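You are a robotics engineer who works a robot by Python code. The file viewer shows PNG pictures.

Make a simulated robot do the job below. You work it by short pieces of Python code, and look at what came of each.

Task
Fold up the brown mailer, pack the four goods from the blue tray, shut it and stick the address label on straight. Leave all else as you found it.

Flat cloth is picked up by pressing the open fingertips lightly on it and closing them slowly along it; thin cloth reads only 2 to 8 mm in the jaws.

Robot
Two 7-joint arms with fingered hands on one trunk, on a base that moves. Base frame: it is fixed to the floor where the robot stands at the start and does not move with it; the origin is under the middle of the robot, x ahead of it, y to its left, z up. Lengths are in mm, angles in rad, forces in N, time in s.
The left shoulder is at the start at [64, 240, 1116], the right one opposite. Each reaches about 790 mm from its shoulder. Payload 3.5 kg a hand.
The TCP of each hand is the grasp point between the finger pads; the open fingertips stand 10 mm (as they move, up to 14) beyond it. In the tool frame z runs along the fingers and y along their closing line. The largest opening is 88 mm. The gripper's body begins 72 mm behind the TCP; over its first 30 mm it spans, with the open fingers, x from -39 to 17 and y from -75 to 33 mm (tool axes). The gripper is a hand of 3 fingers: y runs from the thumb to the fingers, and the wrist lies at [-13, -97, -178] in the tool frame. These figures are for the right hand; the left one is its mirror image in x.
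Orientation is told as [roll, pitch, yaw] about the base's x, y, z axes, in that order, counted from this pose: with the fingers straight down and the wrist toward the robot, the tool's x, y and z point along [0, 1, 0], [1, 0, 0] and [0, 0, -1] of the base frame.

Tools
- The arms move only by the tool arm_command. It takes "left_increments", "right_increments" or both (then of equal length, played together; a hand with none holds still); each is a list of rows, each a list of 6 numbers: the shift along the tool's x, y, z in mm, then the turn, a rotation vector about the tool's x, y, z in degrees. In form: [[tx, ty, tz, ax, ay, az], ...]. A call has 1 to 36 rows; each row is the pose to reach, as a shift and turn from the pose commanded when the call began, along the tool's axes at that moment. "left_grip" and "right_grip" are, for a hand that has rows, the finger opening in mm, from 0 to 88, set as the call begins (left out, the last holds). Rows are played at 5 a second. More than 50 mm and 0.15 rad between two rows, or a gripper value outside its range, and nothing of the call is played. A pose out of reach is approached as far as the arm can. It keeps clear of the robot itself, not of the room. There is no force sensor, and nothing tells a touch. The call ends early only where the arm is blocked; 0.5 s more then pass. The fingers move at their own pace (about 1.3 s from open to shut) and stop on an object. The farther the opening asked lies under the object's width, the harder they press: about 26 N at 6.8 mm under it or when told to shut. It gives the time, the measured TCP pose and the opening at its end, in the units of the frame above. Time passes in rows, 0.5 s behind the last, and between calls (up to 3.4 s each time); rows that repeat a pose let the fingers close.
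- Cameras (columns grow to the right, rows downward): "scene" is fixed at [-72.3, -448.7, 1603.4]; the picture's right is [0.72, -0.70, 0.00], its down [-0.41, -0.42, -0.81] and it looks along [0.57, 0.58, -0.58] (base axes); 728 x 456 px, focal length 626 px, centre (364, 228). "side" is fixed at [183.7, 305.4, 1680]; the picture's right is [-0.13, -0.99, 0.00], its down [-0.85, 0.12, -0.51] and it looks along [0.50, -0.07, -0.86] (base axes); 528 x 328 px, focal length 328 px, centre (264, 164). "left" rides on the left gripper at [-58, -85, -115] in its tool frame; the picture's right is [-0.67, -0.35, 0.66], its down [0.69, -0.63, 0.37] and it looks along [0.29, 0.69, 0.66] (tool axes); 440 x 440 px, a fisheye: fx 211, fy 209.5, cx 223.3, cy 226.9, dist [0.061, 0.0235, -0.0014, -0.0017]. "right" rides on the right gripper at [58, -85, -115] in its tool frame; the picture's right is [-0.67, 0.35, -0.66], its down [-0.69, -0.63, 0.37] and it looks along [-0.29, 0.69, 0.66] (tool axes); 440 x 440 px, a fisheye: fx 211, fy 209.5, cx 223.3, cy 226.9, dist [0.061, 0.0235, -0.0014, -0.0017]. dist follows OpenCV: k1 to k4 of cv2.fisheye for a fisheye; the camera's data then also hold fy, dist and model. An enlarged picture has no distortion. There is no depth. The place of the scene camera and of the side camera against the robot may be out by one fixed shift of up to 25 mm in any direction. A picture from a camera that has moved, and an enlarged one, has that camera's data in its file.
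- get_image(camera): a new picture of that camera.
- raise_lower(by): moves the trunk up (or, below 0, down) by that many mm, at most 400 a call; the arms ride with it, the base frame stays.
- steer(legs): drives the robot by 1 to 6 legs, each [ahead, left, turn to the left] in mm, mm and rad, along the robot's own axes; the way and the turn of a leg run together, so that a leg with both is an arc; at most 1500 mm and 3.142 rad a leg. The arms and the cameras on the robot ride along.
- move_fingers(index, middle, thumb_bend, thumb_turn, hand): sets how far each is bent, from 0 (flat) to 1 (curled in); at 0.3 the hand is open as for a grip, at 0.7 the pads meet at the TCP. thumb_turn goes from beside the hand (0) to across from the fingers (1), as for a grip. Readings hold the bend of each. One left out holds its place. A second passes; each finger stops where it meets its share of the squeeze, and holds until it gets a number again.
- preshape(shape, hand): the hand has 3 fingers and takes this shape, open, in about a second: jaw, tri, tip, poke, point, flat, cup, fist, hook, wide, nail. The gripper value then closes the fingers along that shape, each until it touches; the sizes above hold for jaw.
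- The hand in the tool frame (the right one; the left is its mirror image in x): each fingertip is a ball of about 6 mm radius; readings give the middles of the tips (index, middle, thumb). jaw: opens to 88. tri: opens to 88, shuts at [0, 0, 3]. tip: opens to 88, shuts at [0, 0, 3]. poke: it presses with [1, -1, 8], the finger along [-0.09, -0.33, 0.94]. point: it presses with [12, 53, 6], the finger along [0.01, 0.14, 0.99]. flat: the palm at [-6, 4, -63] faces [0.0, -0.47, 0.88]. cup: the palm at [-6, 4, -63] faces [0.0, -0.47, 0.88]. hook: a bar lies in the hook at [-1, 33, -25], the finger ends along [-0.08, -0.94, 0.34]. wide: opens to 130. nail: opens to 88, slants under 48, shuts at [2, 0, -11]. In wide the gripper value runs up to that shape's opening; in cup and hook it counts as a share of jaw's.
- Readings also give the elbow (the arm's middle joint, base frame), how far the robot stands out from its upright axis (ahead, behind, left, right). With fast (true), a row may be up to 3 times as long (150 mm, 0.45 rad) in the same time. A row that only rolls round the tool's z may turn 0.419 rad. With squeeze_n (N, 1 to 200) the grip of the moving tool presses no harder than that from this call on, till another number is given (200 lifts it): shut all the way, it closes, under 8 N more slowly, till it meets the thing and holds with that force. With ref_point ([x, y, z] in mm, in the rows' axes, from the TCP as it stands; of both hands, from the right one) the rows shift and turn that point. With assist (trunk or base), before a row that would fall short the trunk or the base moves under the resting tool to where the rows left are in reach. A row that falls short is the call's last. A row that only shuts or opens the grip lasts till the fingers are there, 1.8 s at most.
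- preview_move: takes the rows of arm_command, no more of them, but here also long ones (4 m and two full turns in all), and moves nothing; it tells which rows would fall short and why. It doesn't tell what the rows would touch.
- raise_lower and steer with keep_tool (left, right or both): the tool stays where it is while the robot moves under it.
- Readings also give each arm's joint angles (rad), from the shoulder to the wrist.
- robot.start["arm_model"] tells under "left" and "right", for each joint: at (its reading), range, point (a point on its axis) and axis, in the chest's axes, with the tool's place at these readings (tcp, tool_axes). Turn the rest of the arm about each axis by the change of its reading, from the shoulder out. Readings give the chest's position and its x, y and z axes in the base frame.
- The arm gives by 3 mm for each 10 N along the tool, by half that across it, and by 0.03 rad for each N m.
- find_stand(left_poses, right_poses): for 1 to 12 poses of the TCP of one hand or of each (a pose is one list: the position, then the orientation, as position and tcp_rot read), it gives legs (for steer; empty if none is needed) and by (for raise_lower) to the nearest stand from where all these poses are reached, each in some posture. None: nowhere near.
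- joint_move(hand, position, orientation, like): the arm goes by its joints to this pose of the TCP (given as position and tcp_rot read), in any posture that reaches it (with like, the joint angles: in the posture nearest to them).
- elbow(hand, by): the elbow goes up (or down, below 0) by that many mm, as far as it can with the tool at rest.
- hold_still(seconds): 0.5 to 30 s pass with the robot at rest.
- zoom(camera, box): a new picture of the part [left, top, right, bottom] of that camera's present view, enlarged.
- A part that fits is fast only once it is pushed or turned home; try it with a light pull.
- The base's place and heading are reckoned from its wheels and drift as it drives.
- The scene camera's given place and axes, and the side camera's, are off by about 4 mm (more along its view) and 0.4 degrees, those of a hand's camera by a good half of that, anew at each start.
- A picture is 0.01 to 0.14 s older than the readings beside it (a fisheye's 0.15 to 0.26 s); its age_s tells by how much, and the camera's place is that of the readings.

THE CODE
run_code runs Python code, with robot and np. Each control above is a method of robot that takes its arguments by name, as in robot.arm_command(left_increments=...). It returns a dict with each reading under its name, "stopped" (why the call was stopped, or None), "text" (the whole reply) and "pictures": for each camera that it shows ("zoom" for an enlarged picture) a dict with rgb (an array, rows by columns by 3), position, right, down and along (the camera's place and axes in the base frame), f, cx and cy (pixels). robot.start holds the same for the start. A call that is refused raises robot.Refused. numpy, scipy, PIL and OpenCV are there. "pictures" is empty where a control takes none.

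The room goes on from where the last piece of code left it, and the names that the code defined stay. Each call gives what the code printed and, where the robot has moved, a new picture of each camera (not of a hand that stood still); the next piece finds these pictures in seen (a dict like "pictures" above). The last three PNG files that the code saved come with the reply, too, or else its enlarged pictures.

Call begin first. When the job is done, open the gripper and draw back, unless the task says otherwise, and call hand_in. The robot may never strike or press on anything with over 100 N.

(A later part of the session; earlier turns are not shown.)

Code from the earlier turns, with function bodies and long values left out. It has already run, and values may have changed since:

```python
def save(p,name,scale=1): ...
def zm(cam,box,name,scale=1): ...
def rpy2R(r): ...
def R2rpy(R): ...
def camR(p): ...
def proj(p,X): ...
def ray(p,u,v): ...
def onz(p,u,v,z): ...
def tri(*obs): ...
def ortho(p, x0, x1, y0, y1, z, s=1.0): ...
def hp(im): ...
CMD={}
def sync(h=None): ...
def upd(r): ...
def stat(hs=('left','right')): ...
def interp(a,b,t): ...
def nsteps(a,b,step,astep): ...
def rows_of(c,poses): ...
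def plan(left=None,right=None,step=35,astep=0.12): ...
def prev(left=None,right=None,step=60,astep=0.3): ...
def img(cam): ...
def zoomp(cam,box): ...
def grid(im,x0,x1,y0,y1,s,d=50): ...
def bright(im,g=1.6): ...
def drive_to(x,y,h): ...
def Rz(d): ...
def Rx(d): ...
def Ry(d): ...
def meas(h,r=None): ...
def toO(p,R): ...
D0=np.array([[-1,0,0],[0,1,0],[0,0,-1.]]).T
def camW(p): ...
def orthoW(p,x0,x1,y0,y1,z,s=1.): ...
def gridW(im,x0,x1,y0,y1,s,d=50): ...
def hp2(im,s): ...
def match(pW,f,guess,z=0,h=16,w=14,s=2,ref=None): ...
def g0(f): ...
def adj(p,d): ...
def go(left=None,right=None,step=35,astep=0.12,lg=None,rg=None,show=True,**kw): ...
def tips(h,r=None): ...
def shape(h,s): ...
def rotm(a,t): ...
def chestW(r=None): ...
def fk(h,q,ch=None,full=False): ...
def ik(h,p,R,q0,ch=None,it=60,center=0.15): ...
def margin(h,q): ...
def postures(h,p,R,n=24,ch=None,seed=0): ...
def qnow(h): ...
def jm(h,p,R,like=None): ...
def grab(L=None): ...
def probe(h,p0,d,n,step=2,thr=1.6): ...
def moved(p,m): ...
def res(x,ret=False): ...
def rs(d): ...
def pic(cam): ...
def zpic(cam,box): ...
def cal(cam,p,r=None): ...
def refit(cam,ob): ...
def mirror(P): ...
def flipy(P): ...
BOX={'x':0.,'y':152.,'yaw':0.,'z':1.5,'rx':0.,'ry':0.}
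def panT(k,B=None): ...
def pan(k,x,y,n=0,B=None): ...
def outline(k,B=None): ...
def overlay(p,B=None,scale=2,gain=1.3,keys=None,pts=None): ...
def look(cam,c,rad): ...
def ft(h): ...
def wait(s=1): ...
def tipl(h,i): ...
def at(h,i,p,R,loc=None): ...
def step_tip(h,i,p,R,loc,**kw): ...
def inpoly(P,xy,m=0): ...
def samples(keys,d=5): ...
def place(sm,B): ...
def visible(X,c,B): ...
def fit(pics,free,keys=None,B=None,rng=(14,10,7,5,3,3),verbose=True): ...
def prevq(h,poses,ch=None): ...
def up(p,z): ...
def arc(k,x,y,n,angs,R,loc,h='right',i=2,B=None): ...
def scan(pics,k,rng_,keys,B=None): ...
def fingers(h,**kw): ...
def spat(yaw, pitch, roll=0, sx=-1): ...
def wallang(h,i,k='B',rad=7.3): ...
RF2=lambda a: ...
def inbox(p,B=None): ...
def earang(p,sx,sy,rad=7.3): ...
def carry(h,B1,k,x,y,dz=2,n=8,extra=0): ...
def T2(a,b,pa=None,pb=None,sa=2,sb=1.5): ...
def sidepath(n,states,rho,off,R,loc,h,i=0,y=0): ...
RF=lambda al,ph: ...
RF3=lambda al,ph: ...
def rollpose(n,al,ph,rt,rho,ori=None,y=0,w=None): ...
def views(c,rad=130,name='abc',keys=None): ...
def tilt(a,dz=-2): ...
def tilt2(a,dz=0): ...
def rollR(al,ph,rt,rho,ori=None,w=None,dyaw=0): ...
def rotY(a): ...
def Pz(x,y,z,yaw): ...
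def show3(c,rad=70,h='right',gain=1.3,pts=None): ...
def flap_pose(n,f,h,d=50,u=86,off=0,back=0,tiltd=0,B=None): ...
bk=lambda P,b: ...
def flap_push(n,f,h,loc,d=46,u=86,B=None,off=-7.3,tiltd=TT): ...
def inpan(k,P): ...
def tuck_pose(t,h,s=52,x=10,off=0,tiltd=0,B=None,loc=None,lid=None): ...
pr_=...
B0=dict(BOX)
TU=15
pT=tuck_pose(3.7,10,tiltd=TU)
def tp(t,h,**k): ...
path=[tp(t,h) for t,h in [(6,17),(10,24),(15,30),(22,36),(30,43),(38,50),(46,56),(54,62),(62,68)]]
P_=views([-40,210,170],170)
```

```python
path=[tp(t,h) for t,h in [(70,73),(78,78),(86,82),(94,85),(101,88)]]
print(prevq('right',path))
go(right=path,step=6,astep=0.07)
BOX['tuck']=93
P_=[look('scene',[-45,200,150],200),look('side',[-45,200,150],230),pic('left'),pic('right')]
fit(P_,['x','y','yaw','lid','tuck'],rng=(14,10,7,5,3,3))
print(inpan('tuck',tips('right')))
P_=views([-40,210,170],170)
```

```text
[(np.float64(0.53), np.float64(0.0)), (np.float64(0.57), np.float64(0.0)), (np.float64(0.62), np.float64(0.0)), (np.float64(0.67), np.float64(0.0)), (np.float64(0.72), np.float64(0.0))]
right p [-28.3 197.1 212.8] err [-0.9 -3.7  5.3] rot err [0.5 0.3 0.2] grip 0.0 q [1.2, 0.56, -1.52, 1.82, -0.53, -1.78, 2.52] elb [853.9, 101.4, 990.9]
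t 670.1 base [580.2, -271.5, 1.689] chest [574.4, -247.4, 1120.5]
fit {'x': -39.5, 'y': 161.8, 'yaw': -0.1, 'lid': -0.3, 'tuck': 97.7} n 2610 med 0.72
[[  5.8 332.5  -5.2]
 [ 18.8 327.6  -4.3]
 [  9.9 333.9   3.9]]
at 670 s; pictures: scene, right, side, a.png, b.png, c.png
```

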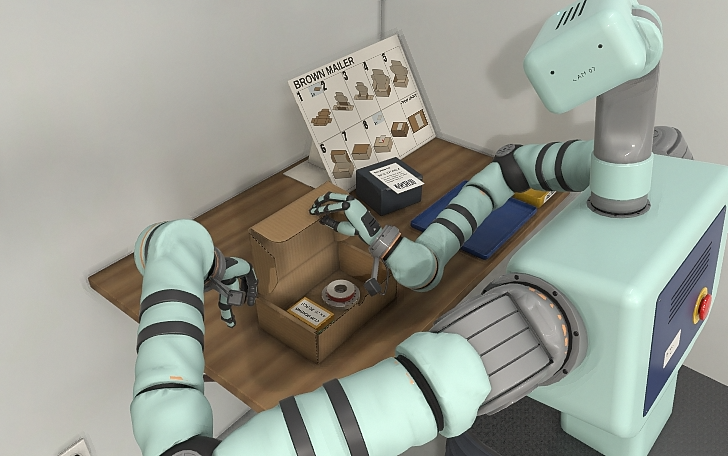

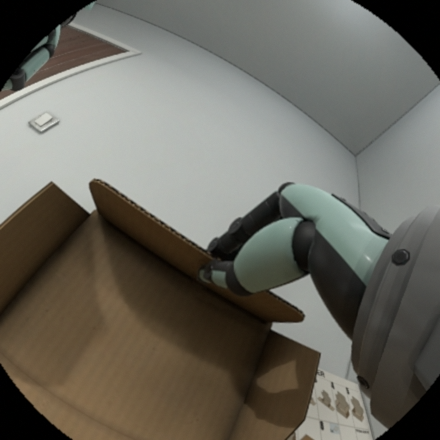

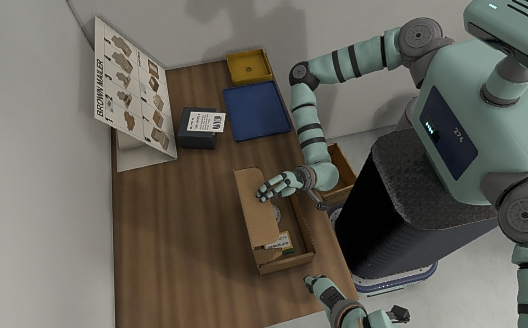

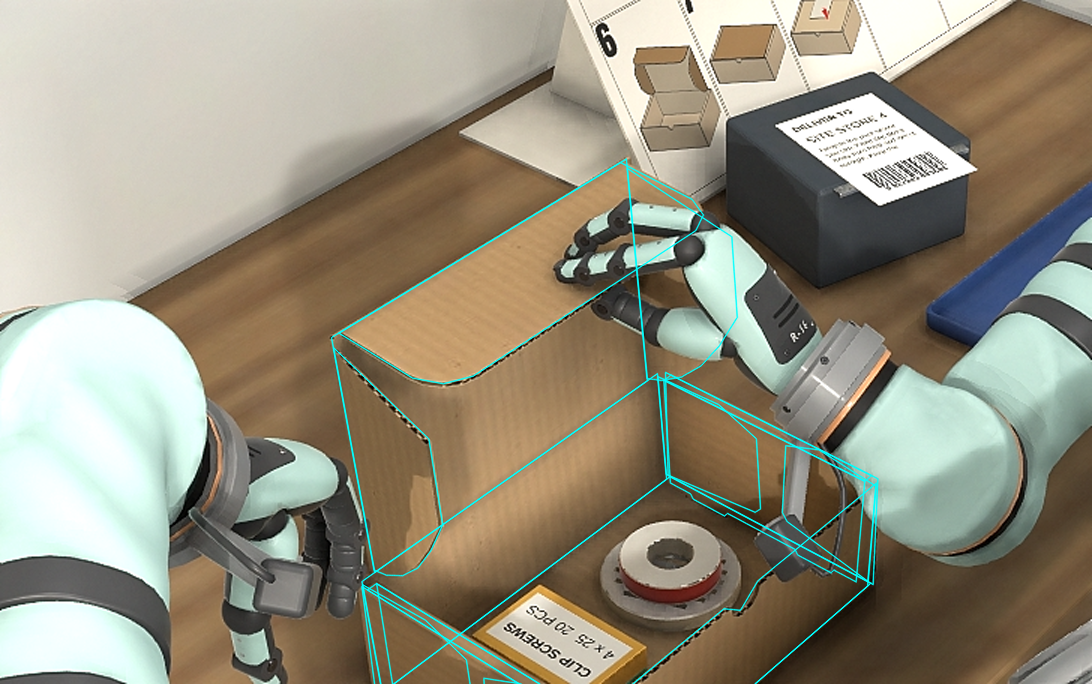

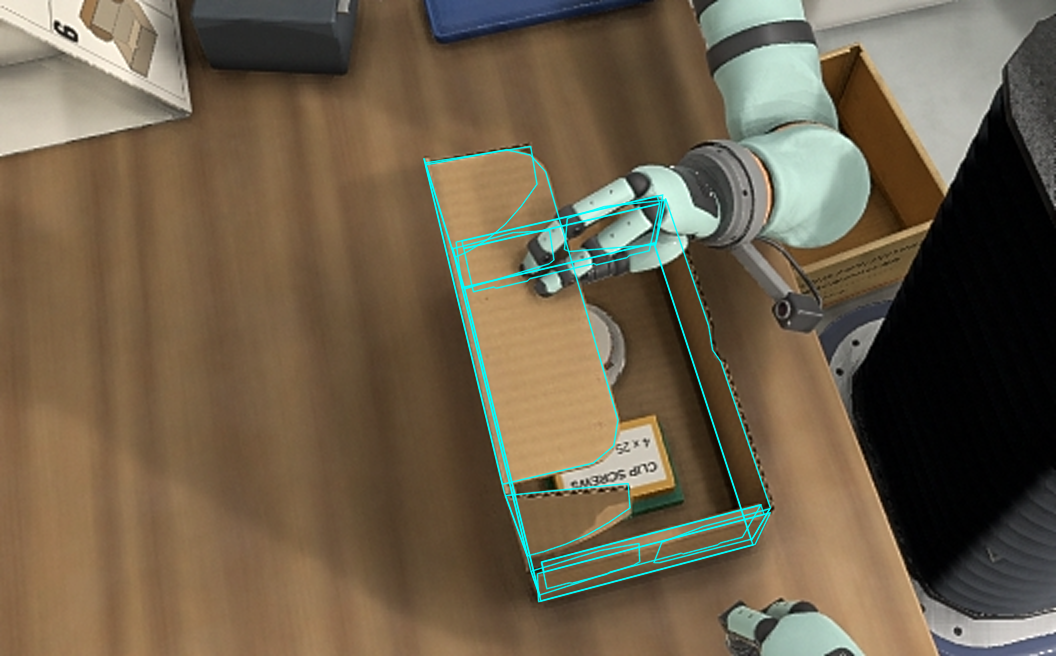

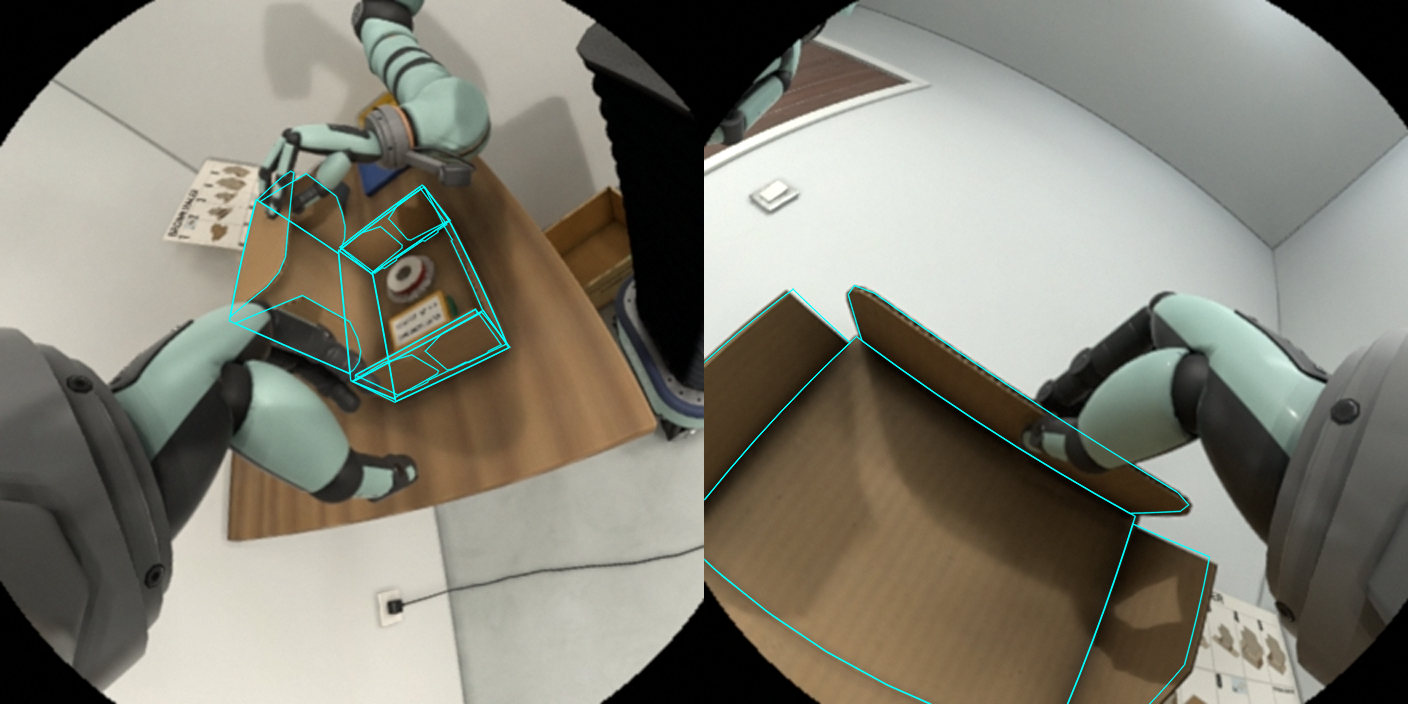

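```python
path=[tp(t,h) for t,h in [(92,84),(82,77),(72,70),(64,64)]]
go(right=path,step=7,astep=0.08)
go(right=[CMD['right']]*4,rg=44)
go(right=[bk(CMD['right'],50)],step=12)
go(right=[(np.array([60,130,290.]),Rz(35)@Rx(25)@D0),(np.array([170,130,200.]),Rz(70)@D0)])
BOX['tuck']=62
P_=[look('scene',[-45,200,150],200),look('side',[-45,200,150],230),pic('left'),pic('right')]
fit(P_,['x','y','yaw','lid','tuck','B','F','fL','fR'],rng=(14,10,7,5,3,3))
P_=views([-40,190,130],190)
```

```text
right p [-29.2 206.8 239. ] err [-1.7 -2.4  0.3] rot err [-0.3  0.   0.1] grip 0.0 q [1.29, 0.65, -1.31, 2.05, 0.06, -1.68, 2.26] elb [865.4, 117.6, 1029.2]
t 672.9 base [580.2, -271.5, 1.689] chest [573.6, -244.4, 1121.6]
right p [-27.2 207.8 238.2] err [ 0.2 -1.4 -0.5] rot err [-0.3 -0.   0.1] grip 41.8 q [1.29, 0.65, -1.31, 2.05, 0.06, -1.68, 2.26] elb [865.4, 117.6, 1029.2]
t 675.3 base [580.2, -271.5, 1.689] chest [573.5, -244.0, 1121.6]
right p [-13.5 170.6 265.6] err [0.9 1.8 0.4] rot err [-0.3 -0.   0. ] grip 41.8 q [1.25, 0.69, -1.24, 2.24, 0.16, -1.82, 2.21] elb [882.1, 114.1, 1024.4]
t 676.7 base [580.2, -271.5, 1.689] chest [574.5, -244.9, 1121.4]
right p [171.1 128.9 199.6] err [ 1.1 -1.1 -0.4] rot err [-0.3  0.1  0.2] grip 41.8 q [1.6, 1.4, -1.41, 1.95, 2.28, -0.95, -0.28] elb [1019.4, 40.6, 1186.9]
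t 680.4 base [580.2, -271.5, 1.689] chest [573.7, -245.0, 1119.9]
fit {'x': -38.9, 'y': 161.3, 'yaw': -0.2, 'lid': 1.2, 'tuck': 62.3, 'B': 84.4, 'F': 88.1, 'fL': 85.8, 'fR': 80.9} n 3703 med 0.71
at 680 s; pictures: scene, right, side, a.png, b.png, c.png
```

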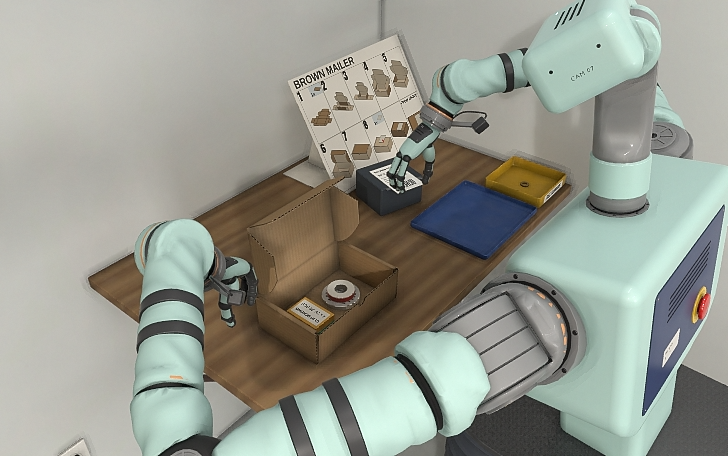

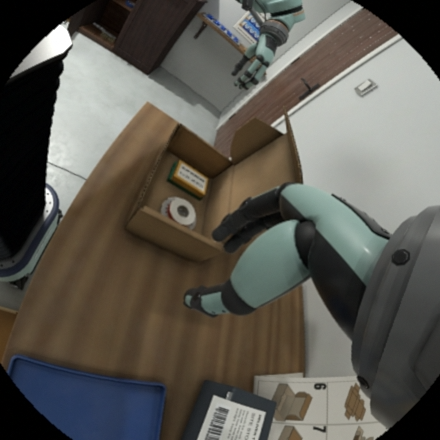

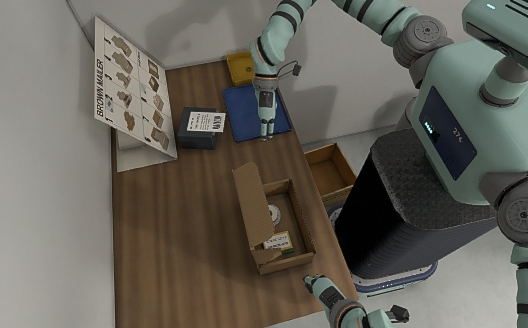

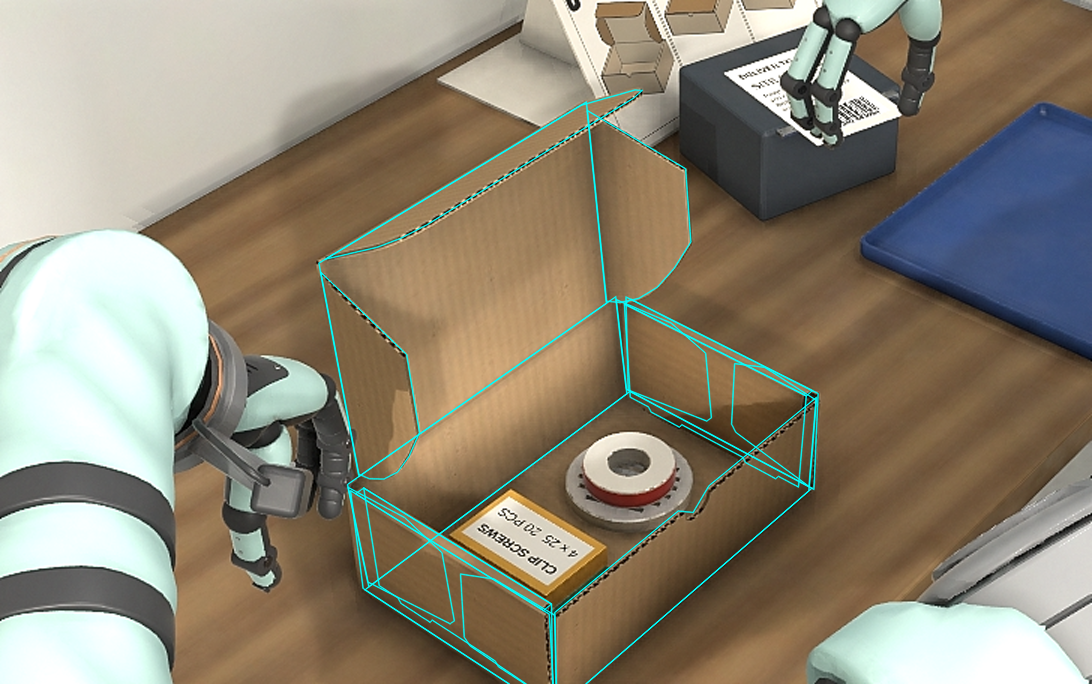

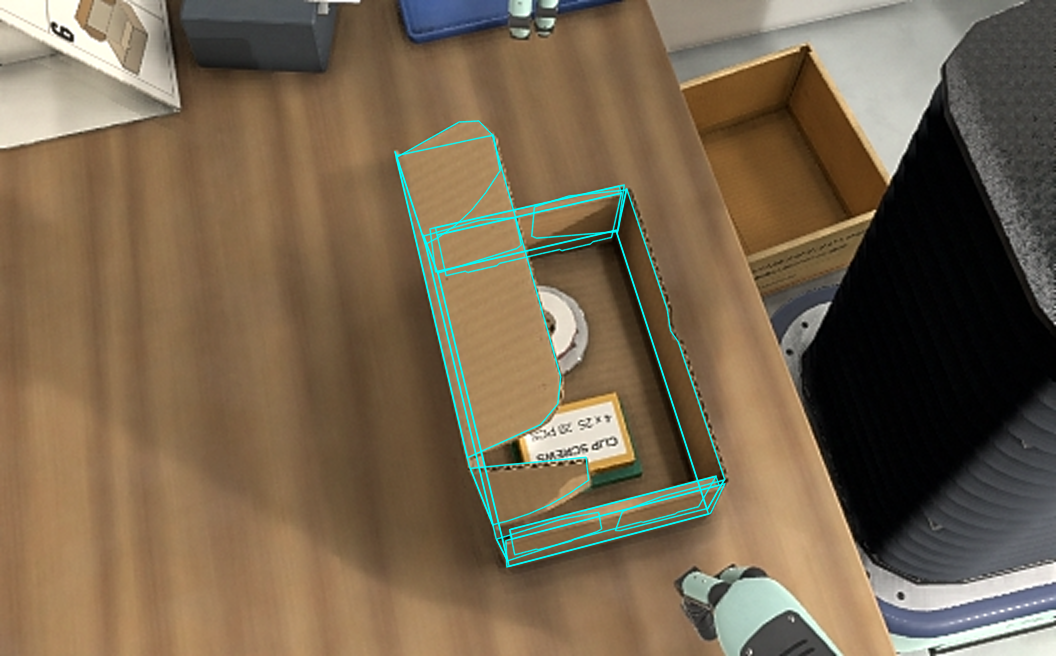

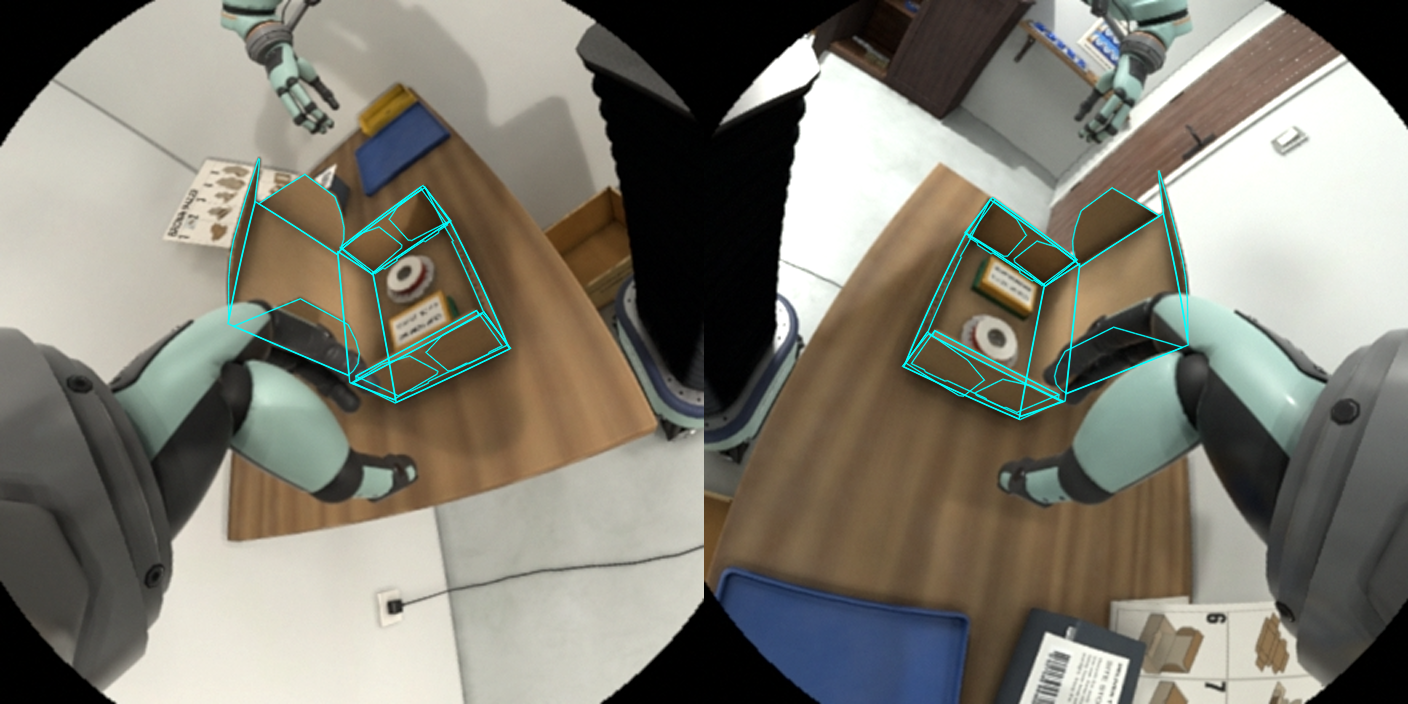

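```python
B0=dict(BOX)
go(right=[CMD['right']]*3,rg=84,show=False)
locR=(np.array(tipl('right',0))+np.array(tipl('right',1)))/2; print(locR)
def lidpush(th,R,s=15,off=-7.3,x=5,Bw=None,t=None):
    B=dict(B0); 
    B['B']=Bw if Bw is not None else np.interp(th,[60,85,95],[89,86,B0['B']]); B['lid']=180-B['B']-th
    if t is not None: B['tuck']=t
    return (pan('tuck',x,283.5+s,off,B)-R@locR,R)
RA=Rz(15)@Rx(10)@D0
th0=180-B0['B']-B0['lid']
pp=[lidpush(th0,RA,off=-45),lidpush(th0,RA,off=-12)]+[lidpush(th,RA) for th in np.arange(th0,54,-5)]
print(np.round([p[0] for p in pp])); print(prevq('right',[(np.array([100,150,290.]),Rz(40)@D0)]+pp+[lidpush(20,RA)]))
go(right=[(np.array([100,150,290.]),Rz(40)@D0),pp[0]])
go(right=pp[1:],step=7)
BOX.update(B=89,lid=35)
P_=[look('scene',[-40,190,130],190),look('side',[-40,190,130],220),pic('left'),pic('right')]
fit(P_,['x','y','yaw','lid','tuck','B','fL','fR'],rng=(14,10,7,5,3,3))
P_=views([-40,190,120],160)
```

```text
[-2.2 47.7  3.4]
[[-23. 215. 254.]
 [-23. 198. 226.]
 [-23. 195. 222.]
 [-23. 181. 222.]
 [-23. 167. 220.]
 [-24. 153. 217.]
 [-24. 139. 214.]
 [-24. 126. 209.]
 [-24. 114. 203.]
 [-24. 102. 196.]
 [-24.  91. 188.]]
[(np.float64(0.51), np.float64(0.0)), (np.float64(0.72), np.float64(0.0)), (np.float64(0.65), np.float64(0.0)), (np.float64(0.64), np.float64(0.0)), (np.float64(0.58), np.float64(0.0)), (np.float64(0.53), np.float64(0.0)), (np.float64(0.48), np.float64(0.0)), (np.float64(0.43), np.float64(0.0)), (np.float64(0.38), np.float64(0.0)), (np.float64(0.34), np.float64(0.0)), (np.float64(0.3), np.float64(0.0)), (np.float64(0.27), np.float64(0.0)), (np.float64(0.19), np.float64(0.0))]
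right p [-24.9 215.3 255.5] err [-1.6  0.1  1.6] rot err [-0.3 -0.1  0.2] grip 83.8 q [2.07, 0.76, -1.68, 1.8, 1.38, -1.16, 1.78] elb [827.7, 120.5, 1256.9]
t 684.3 base [580.2, -271.5, 1.689] chest [572.4, -245.9, 1120.8]
right p [-26.7  91.4 189.5] err [-3.   0.5  1.7] rot err [0.1 0.1 0.4] grip 78.9 q [2.07, 0.71, -1.76, 2.26, 1.21, -1.46, 2.38] elb [821.9, 121.5, 1246.7]
t 690.4 base [580.2, -271.5, 1.689] chest [573.6, -246.1, 1120.6]
fit {'x': -38.8, 'y': 161.4, 'yaw': -0.1, 'lid': 28.8, 'tuck': 82.6, 'B': 87.3, 'fL': 84.3, 'fR': 81.6} n 2851 med 0.8
at 690 s; pictures: scene, right, side, a.png, b.png, c.png
```

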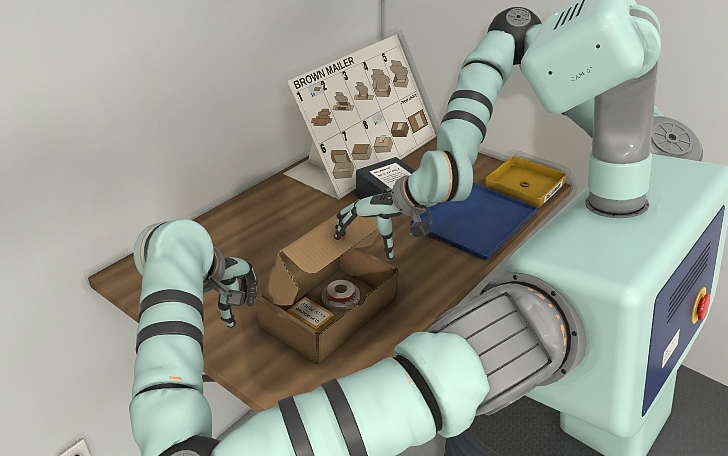

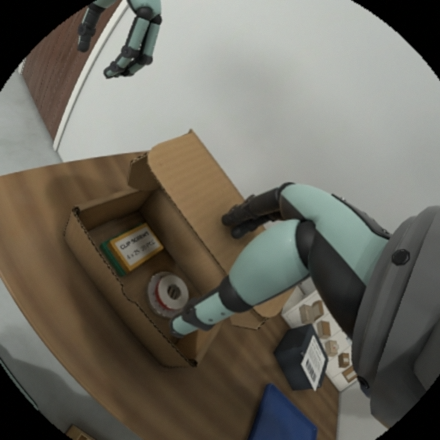

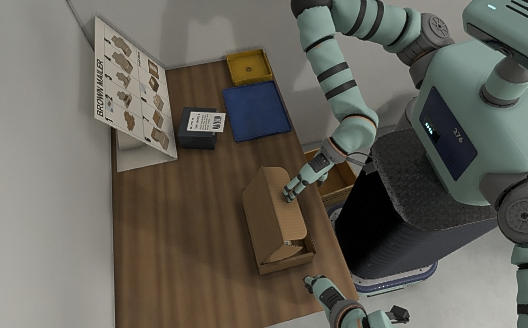

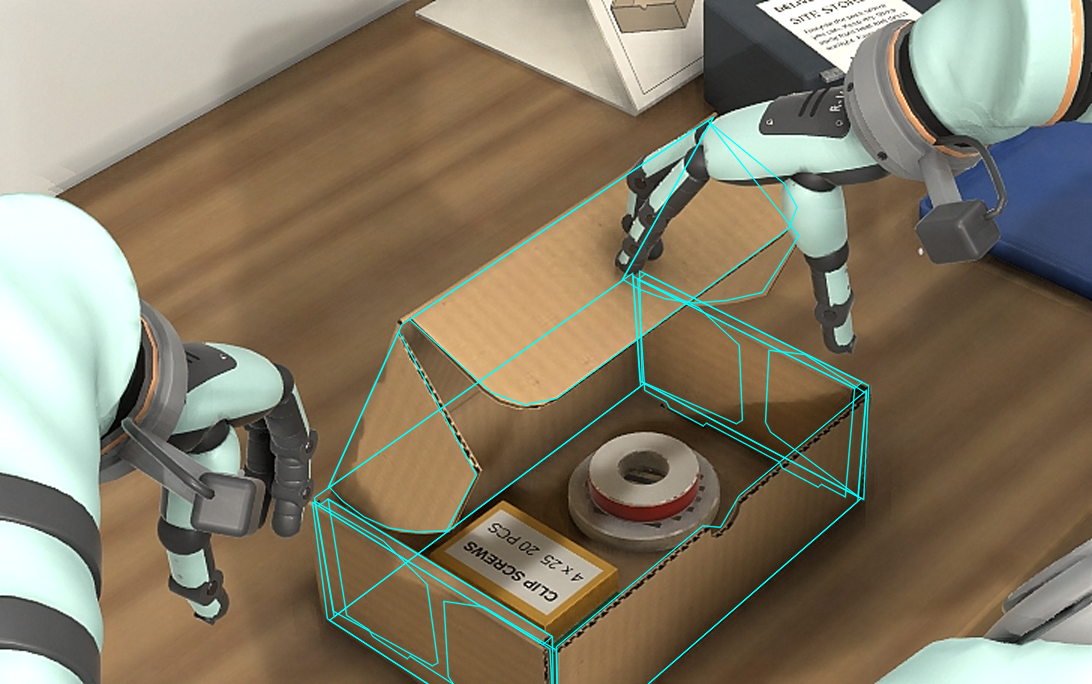

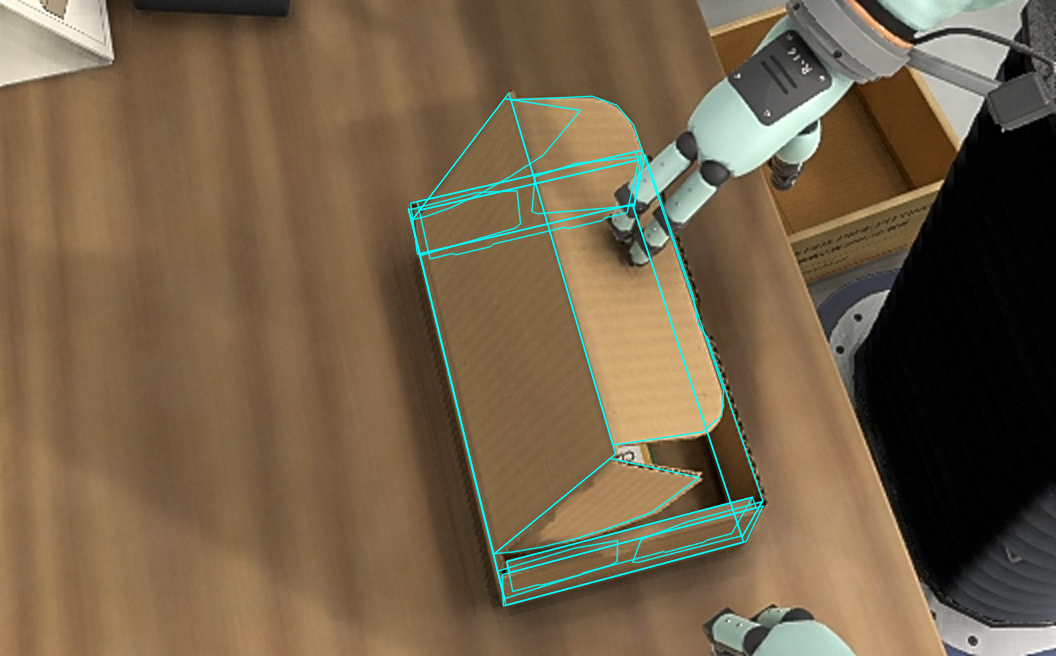

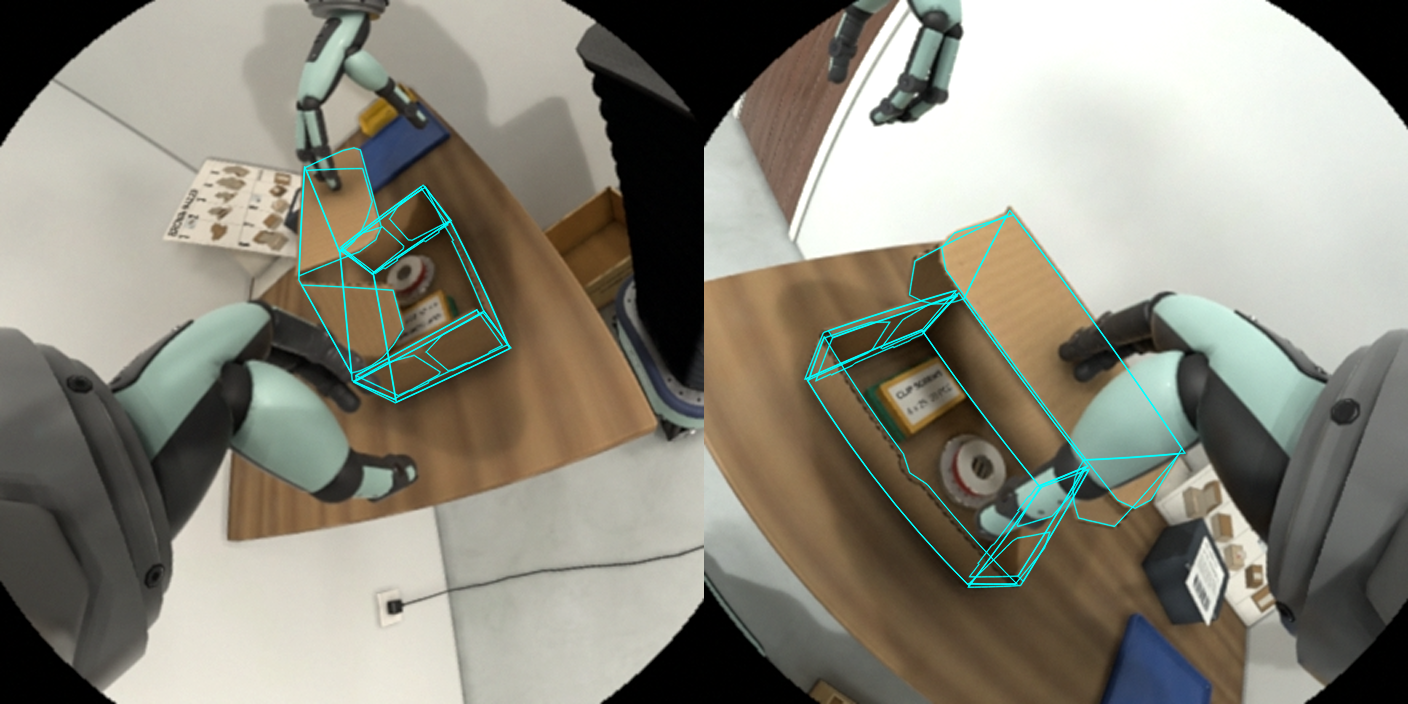

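```python
print(inpan('tuck',tips('right')))
cl=pan('base',-104,45,78); cr=pan('base',104,45,78)
a=look('scene',cl,50); b=look('scene',cr,50); c1=look('side',cl,55); d=look('left',cl,55); e=look('right',cl,55); f=look('right',cr,55)
save(np.hstack([bright(a['rgb'],1.4),bright(b['rgb'],1.4)]),'a.png',1.3)
save(bright(c1['rgb'],1.5),'b.png',2)
save(np.hstack([bright(d['rgb'],1.4),bright(e['rgb'],1.4),bright(f['rgb'],1.4)]),'c.png',1.4)
```

```text
[[ -5.  322.9  -8.1]
 [  9.4 321.4  -7.6]
 [ 24.7 412.1 -21.9]]
at 690 s; pictures: a.png, b.png, c.png
```

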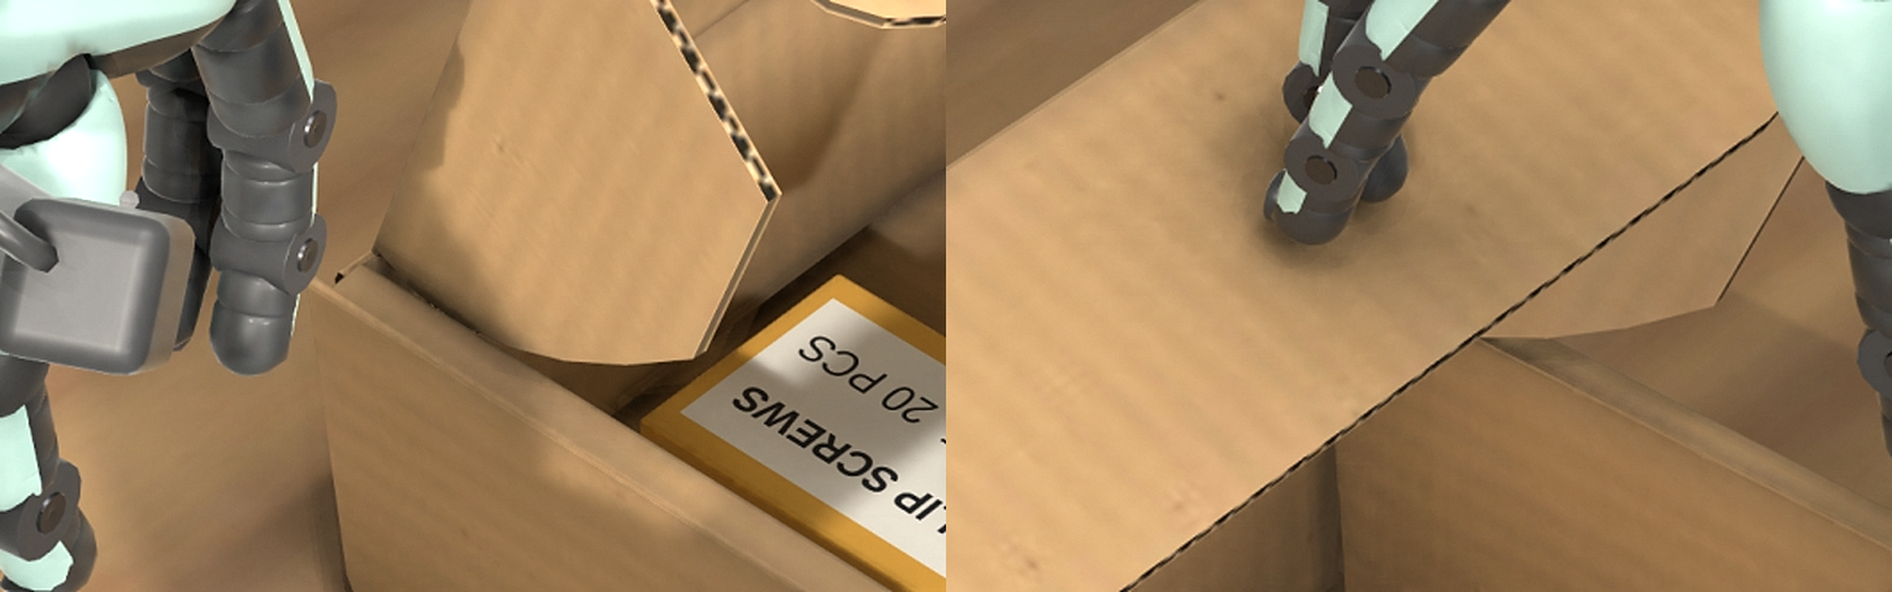

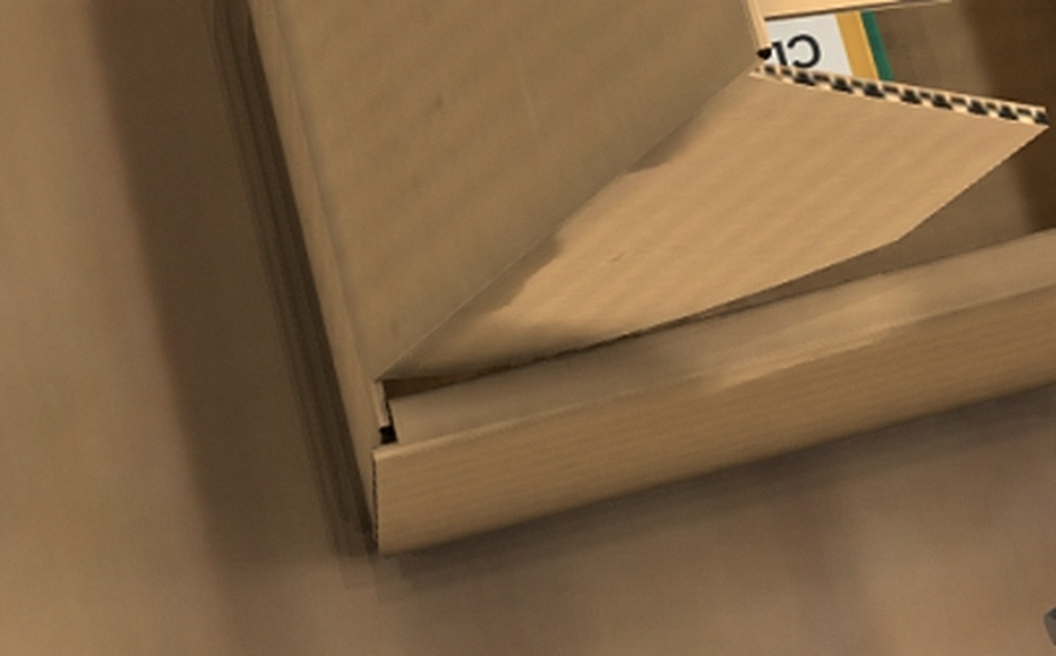

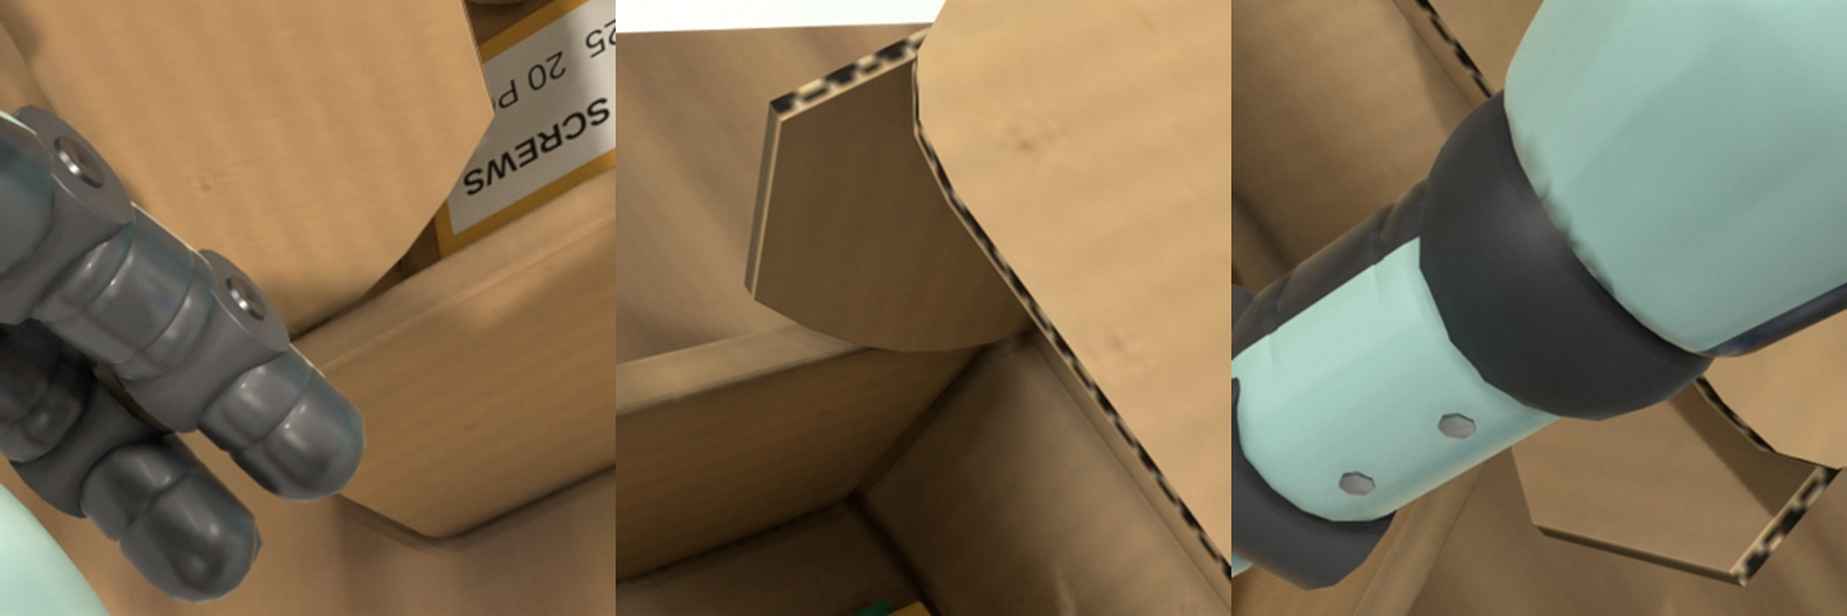

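```python
B1=dict(BOX)
locLm=np.array([0,0,3.])
RLb=Rz(-85)@D0
def lidback(th,R=RLb,u=115,x=-40,off=-7.5,Bw=88,loc=None,B=None):
    B=dict(B or B1); B['B']=Bw; B['lid']=180-Bw-th
    return (pan('lid',x,144.5+u,off,B)-R@(locLm if loc is None else loc),R)
p0=lidback(64,off=-30,Bw=87.3); print(np.round(p0[0]),prevq('left',[(np.array([-220,190,250.]),RLb),p0,lidback(50),lidback(30),lidback(10)]))
go(left=[(np.array([-230,205,245.]),RLb),(p0[0]+[0,0,35],RLb),p0],lg=30)
go(left=[lidback(64,Bw=87.3),lidback(61)],step=5)
go(right=[(CMD['right'][0]+[0,-15,45],None),(np.array([170,110,210.]),Rz(70)@D0)],step=20)
print(inpan('lid',tips('left')))
go(left=[lidback(th) for th in (58,55,52)],step=4)
BOX.update(lid=38,tuck=65)
P_=[look('scene',[-40,190,130],190),look('side',[-40,190,130],220),pic('left'),pic('right')]
fit(P_,['x','y','yaw','lid','tuck','B','fL','fR'],rng=(14,10,7,5,3,3))
save(overlay(P_[0],scale=1.5),'a.png'); save(overlay(P_[1]),'b.png')
f=look('right',cr,70); d=look('scene',cl,60)
save(np.hstack([bright(d['rgb'],1.4)[:440],bright(f['rgb'],1.5)]),'c.png',1.5)
```

```text
[-79. 213. 194.] [(np.float64(0.46), np.float64(0.0)), (np.float64(0.79), np.float64(0.0)), (np.float64(0.83), np.float64(0.0)), (np.float64(0.71), np.float64(0.0)), (np.float64(0.67), np.float64(0.0))]
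left p [-77.1 214.9 197.1] err [1.7 2.  3.1] rot err [-0.  -0.4  0.2] grip 29.7 q [1.28, 0.72, -0.7, 1.47, 2.07, -1.62, -0.09] elb [183.1, 35.3, 1052.0]
t 692.7 base [580.2, -271.5, 1.689] chest [573.2, -243.9, 1121.8]
left p [-77.8 189.2 182.7] err [1.  2.9 1. ] rot err [ 0.1 -0.5  0.4] grip 30.7 q [1.21, 0.76, -0.7, 1.61, 2.03, -1.58, -0.04] elb [170.5, 24.6, 1040.6]
t 694.5 base [580.2, -271.5, 1.689] chest [573.5, -243.5, 1121.7]
right p [169.3 110.5 211. ] err [-0.7  0.5  1. ] rot err [-0.2  0.1 -0.1] grip 80.1 q [1.83, 1.45, -1.67, 2.03, 2.32, -0.83, -0.32] elb [1021.6, 30.5, 1220.6]
t 698.3 base [580.2, -271.5, 1.689] chest [576.0, -245.2, 1121.6]
[[-15.2 261.4   0.7]
 [-16.4 255.9 -11.7]
 [-58.3 262.3  -0.3]]
left p [-79.3 172.3 174.1] err [-0.5  1.7  1.4] rot err [ 0.1 -0.2  0.2] grip 30.6 q [1.17, 0.78, -0.71, 1.68, 2.0, -1.55, -0.02] elb [162.1, 13.8, 1032.4]
t 700.5 base [580.2, -271.5, 1.689] chest [575.9, -245.4, 1121.6]
fit {'x': -40.9, 'y': 154.2, 'yaw': 1.9, 'lid': 20.6, 'tuck': 90.8, 'B': 95.8, 'fL': 83.5, 'fR': 84.9} n 1882 med 0.96
at 701 s; pictures: scene, right, left, side, a.png, b.png, c.png
```

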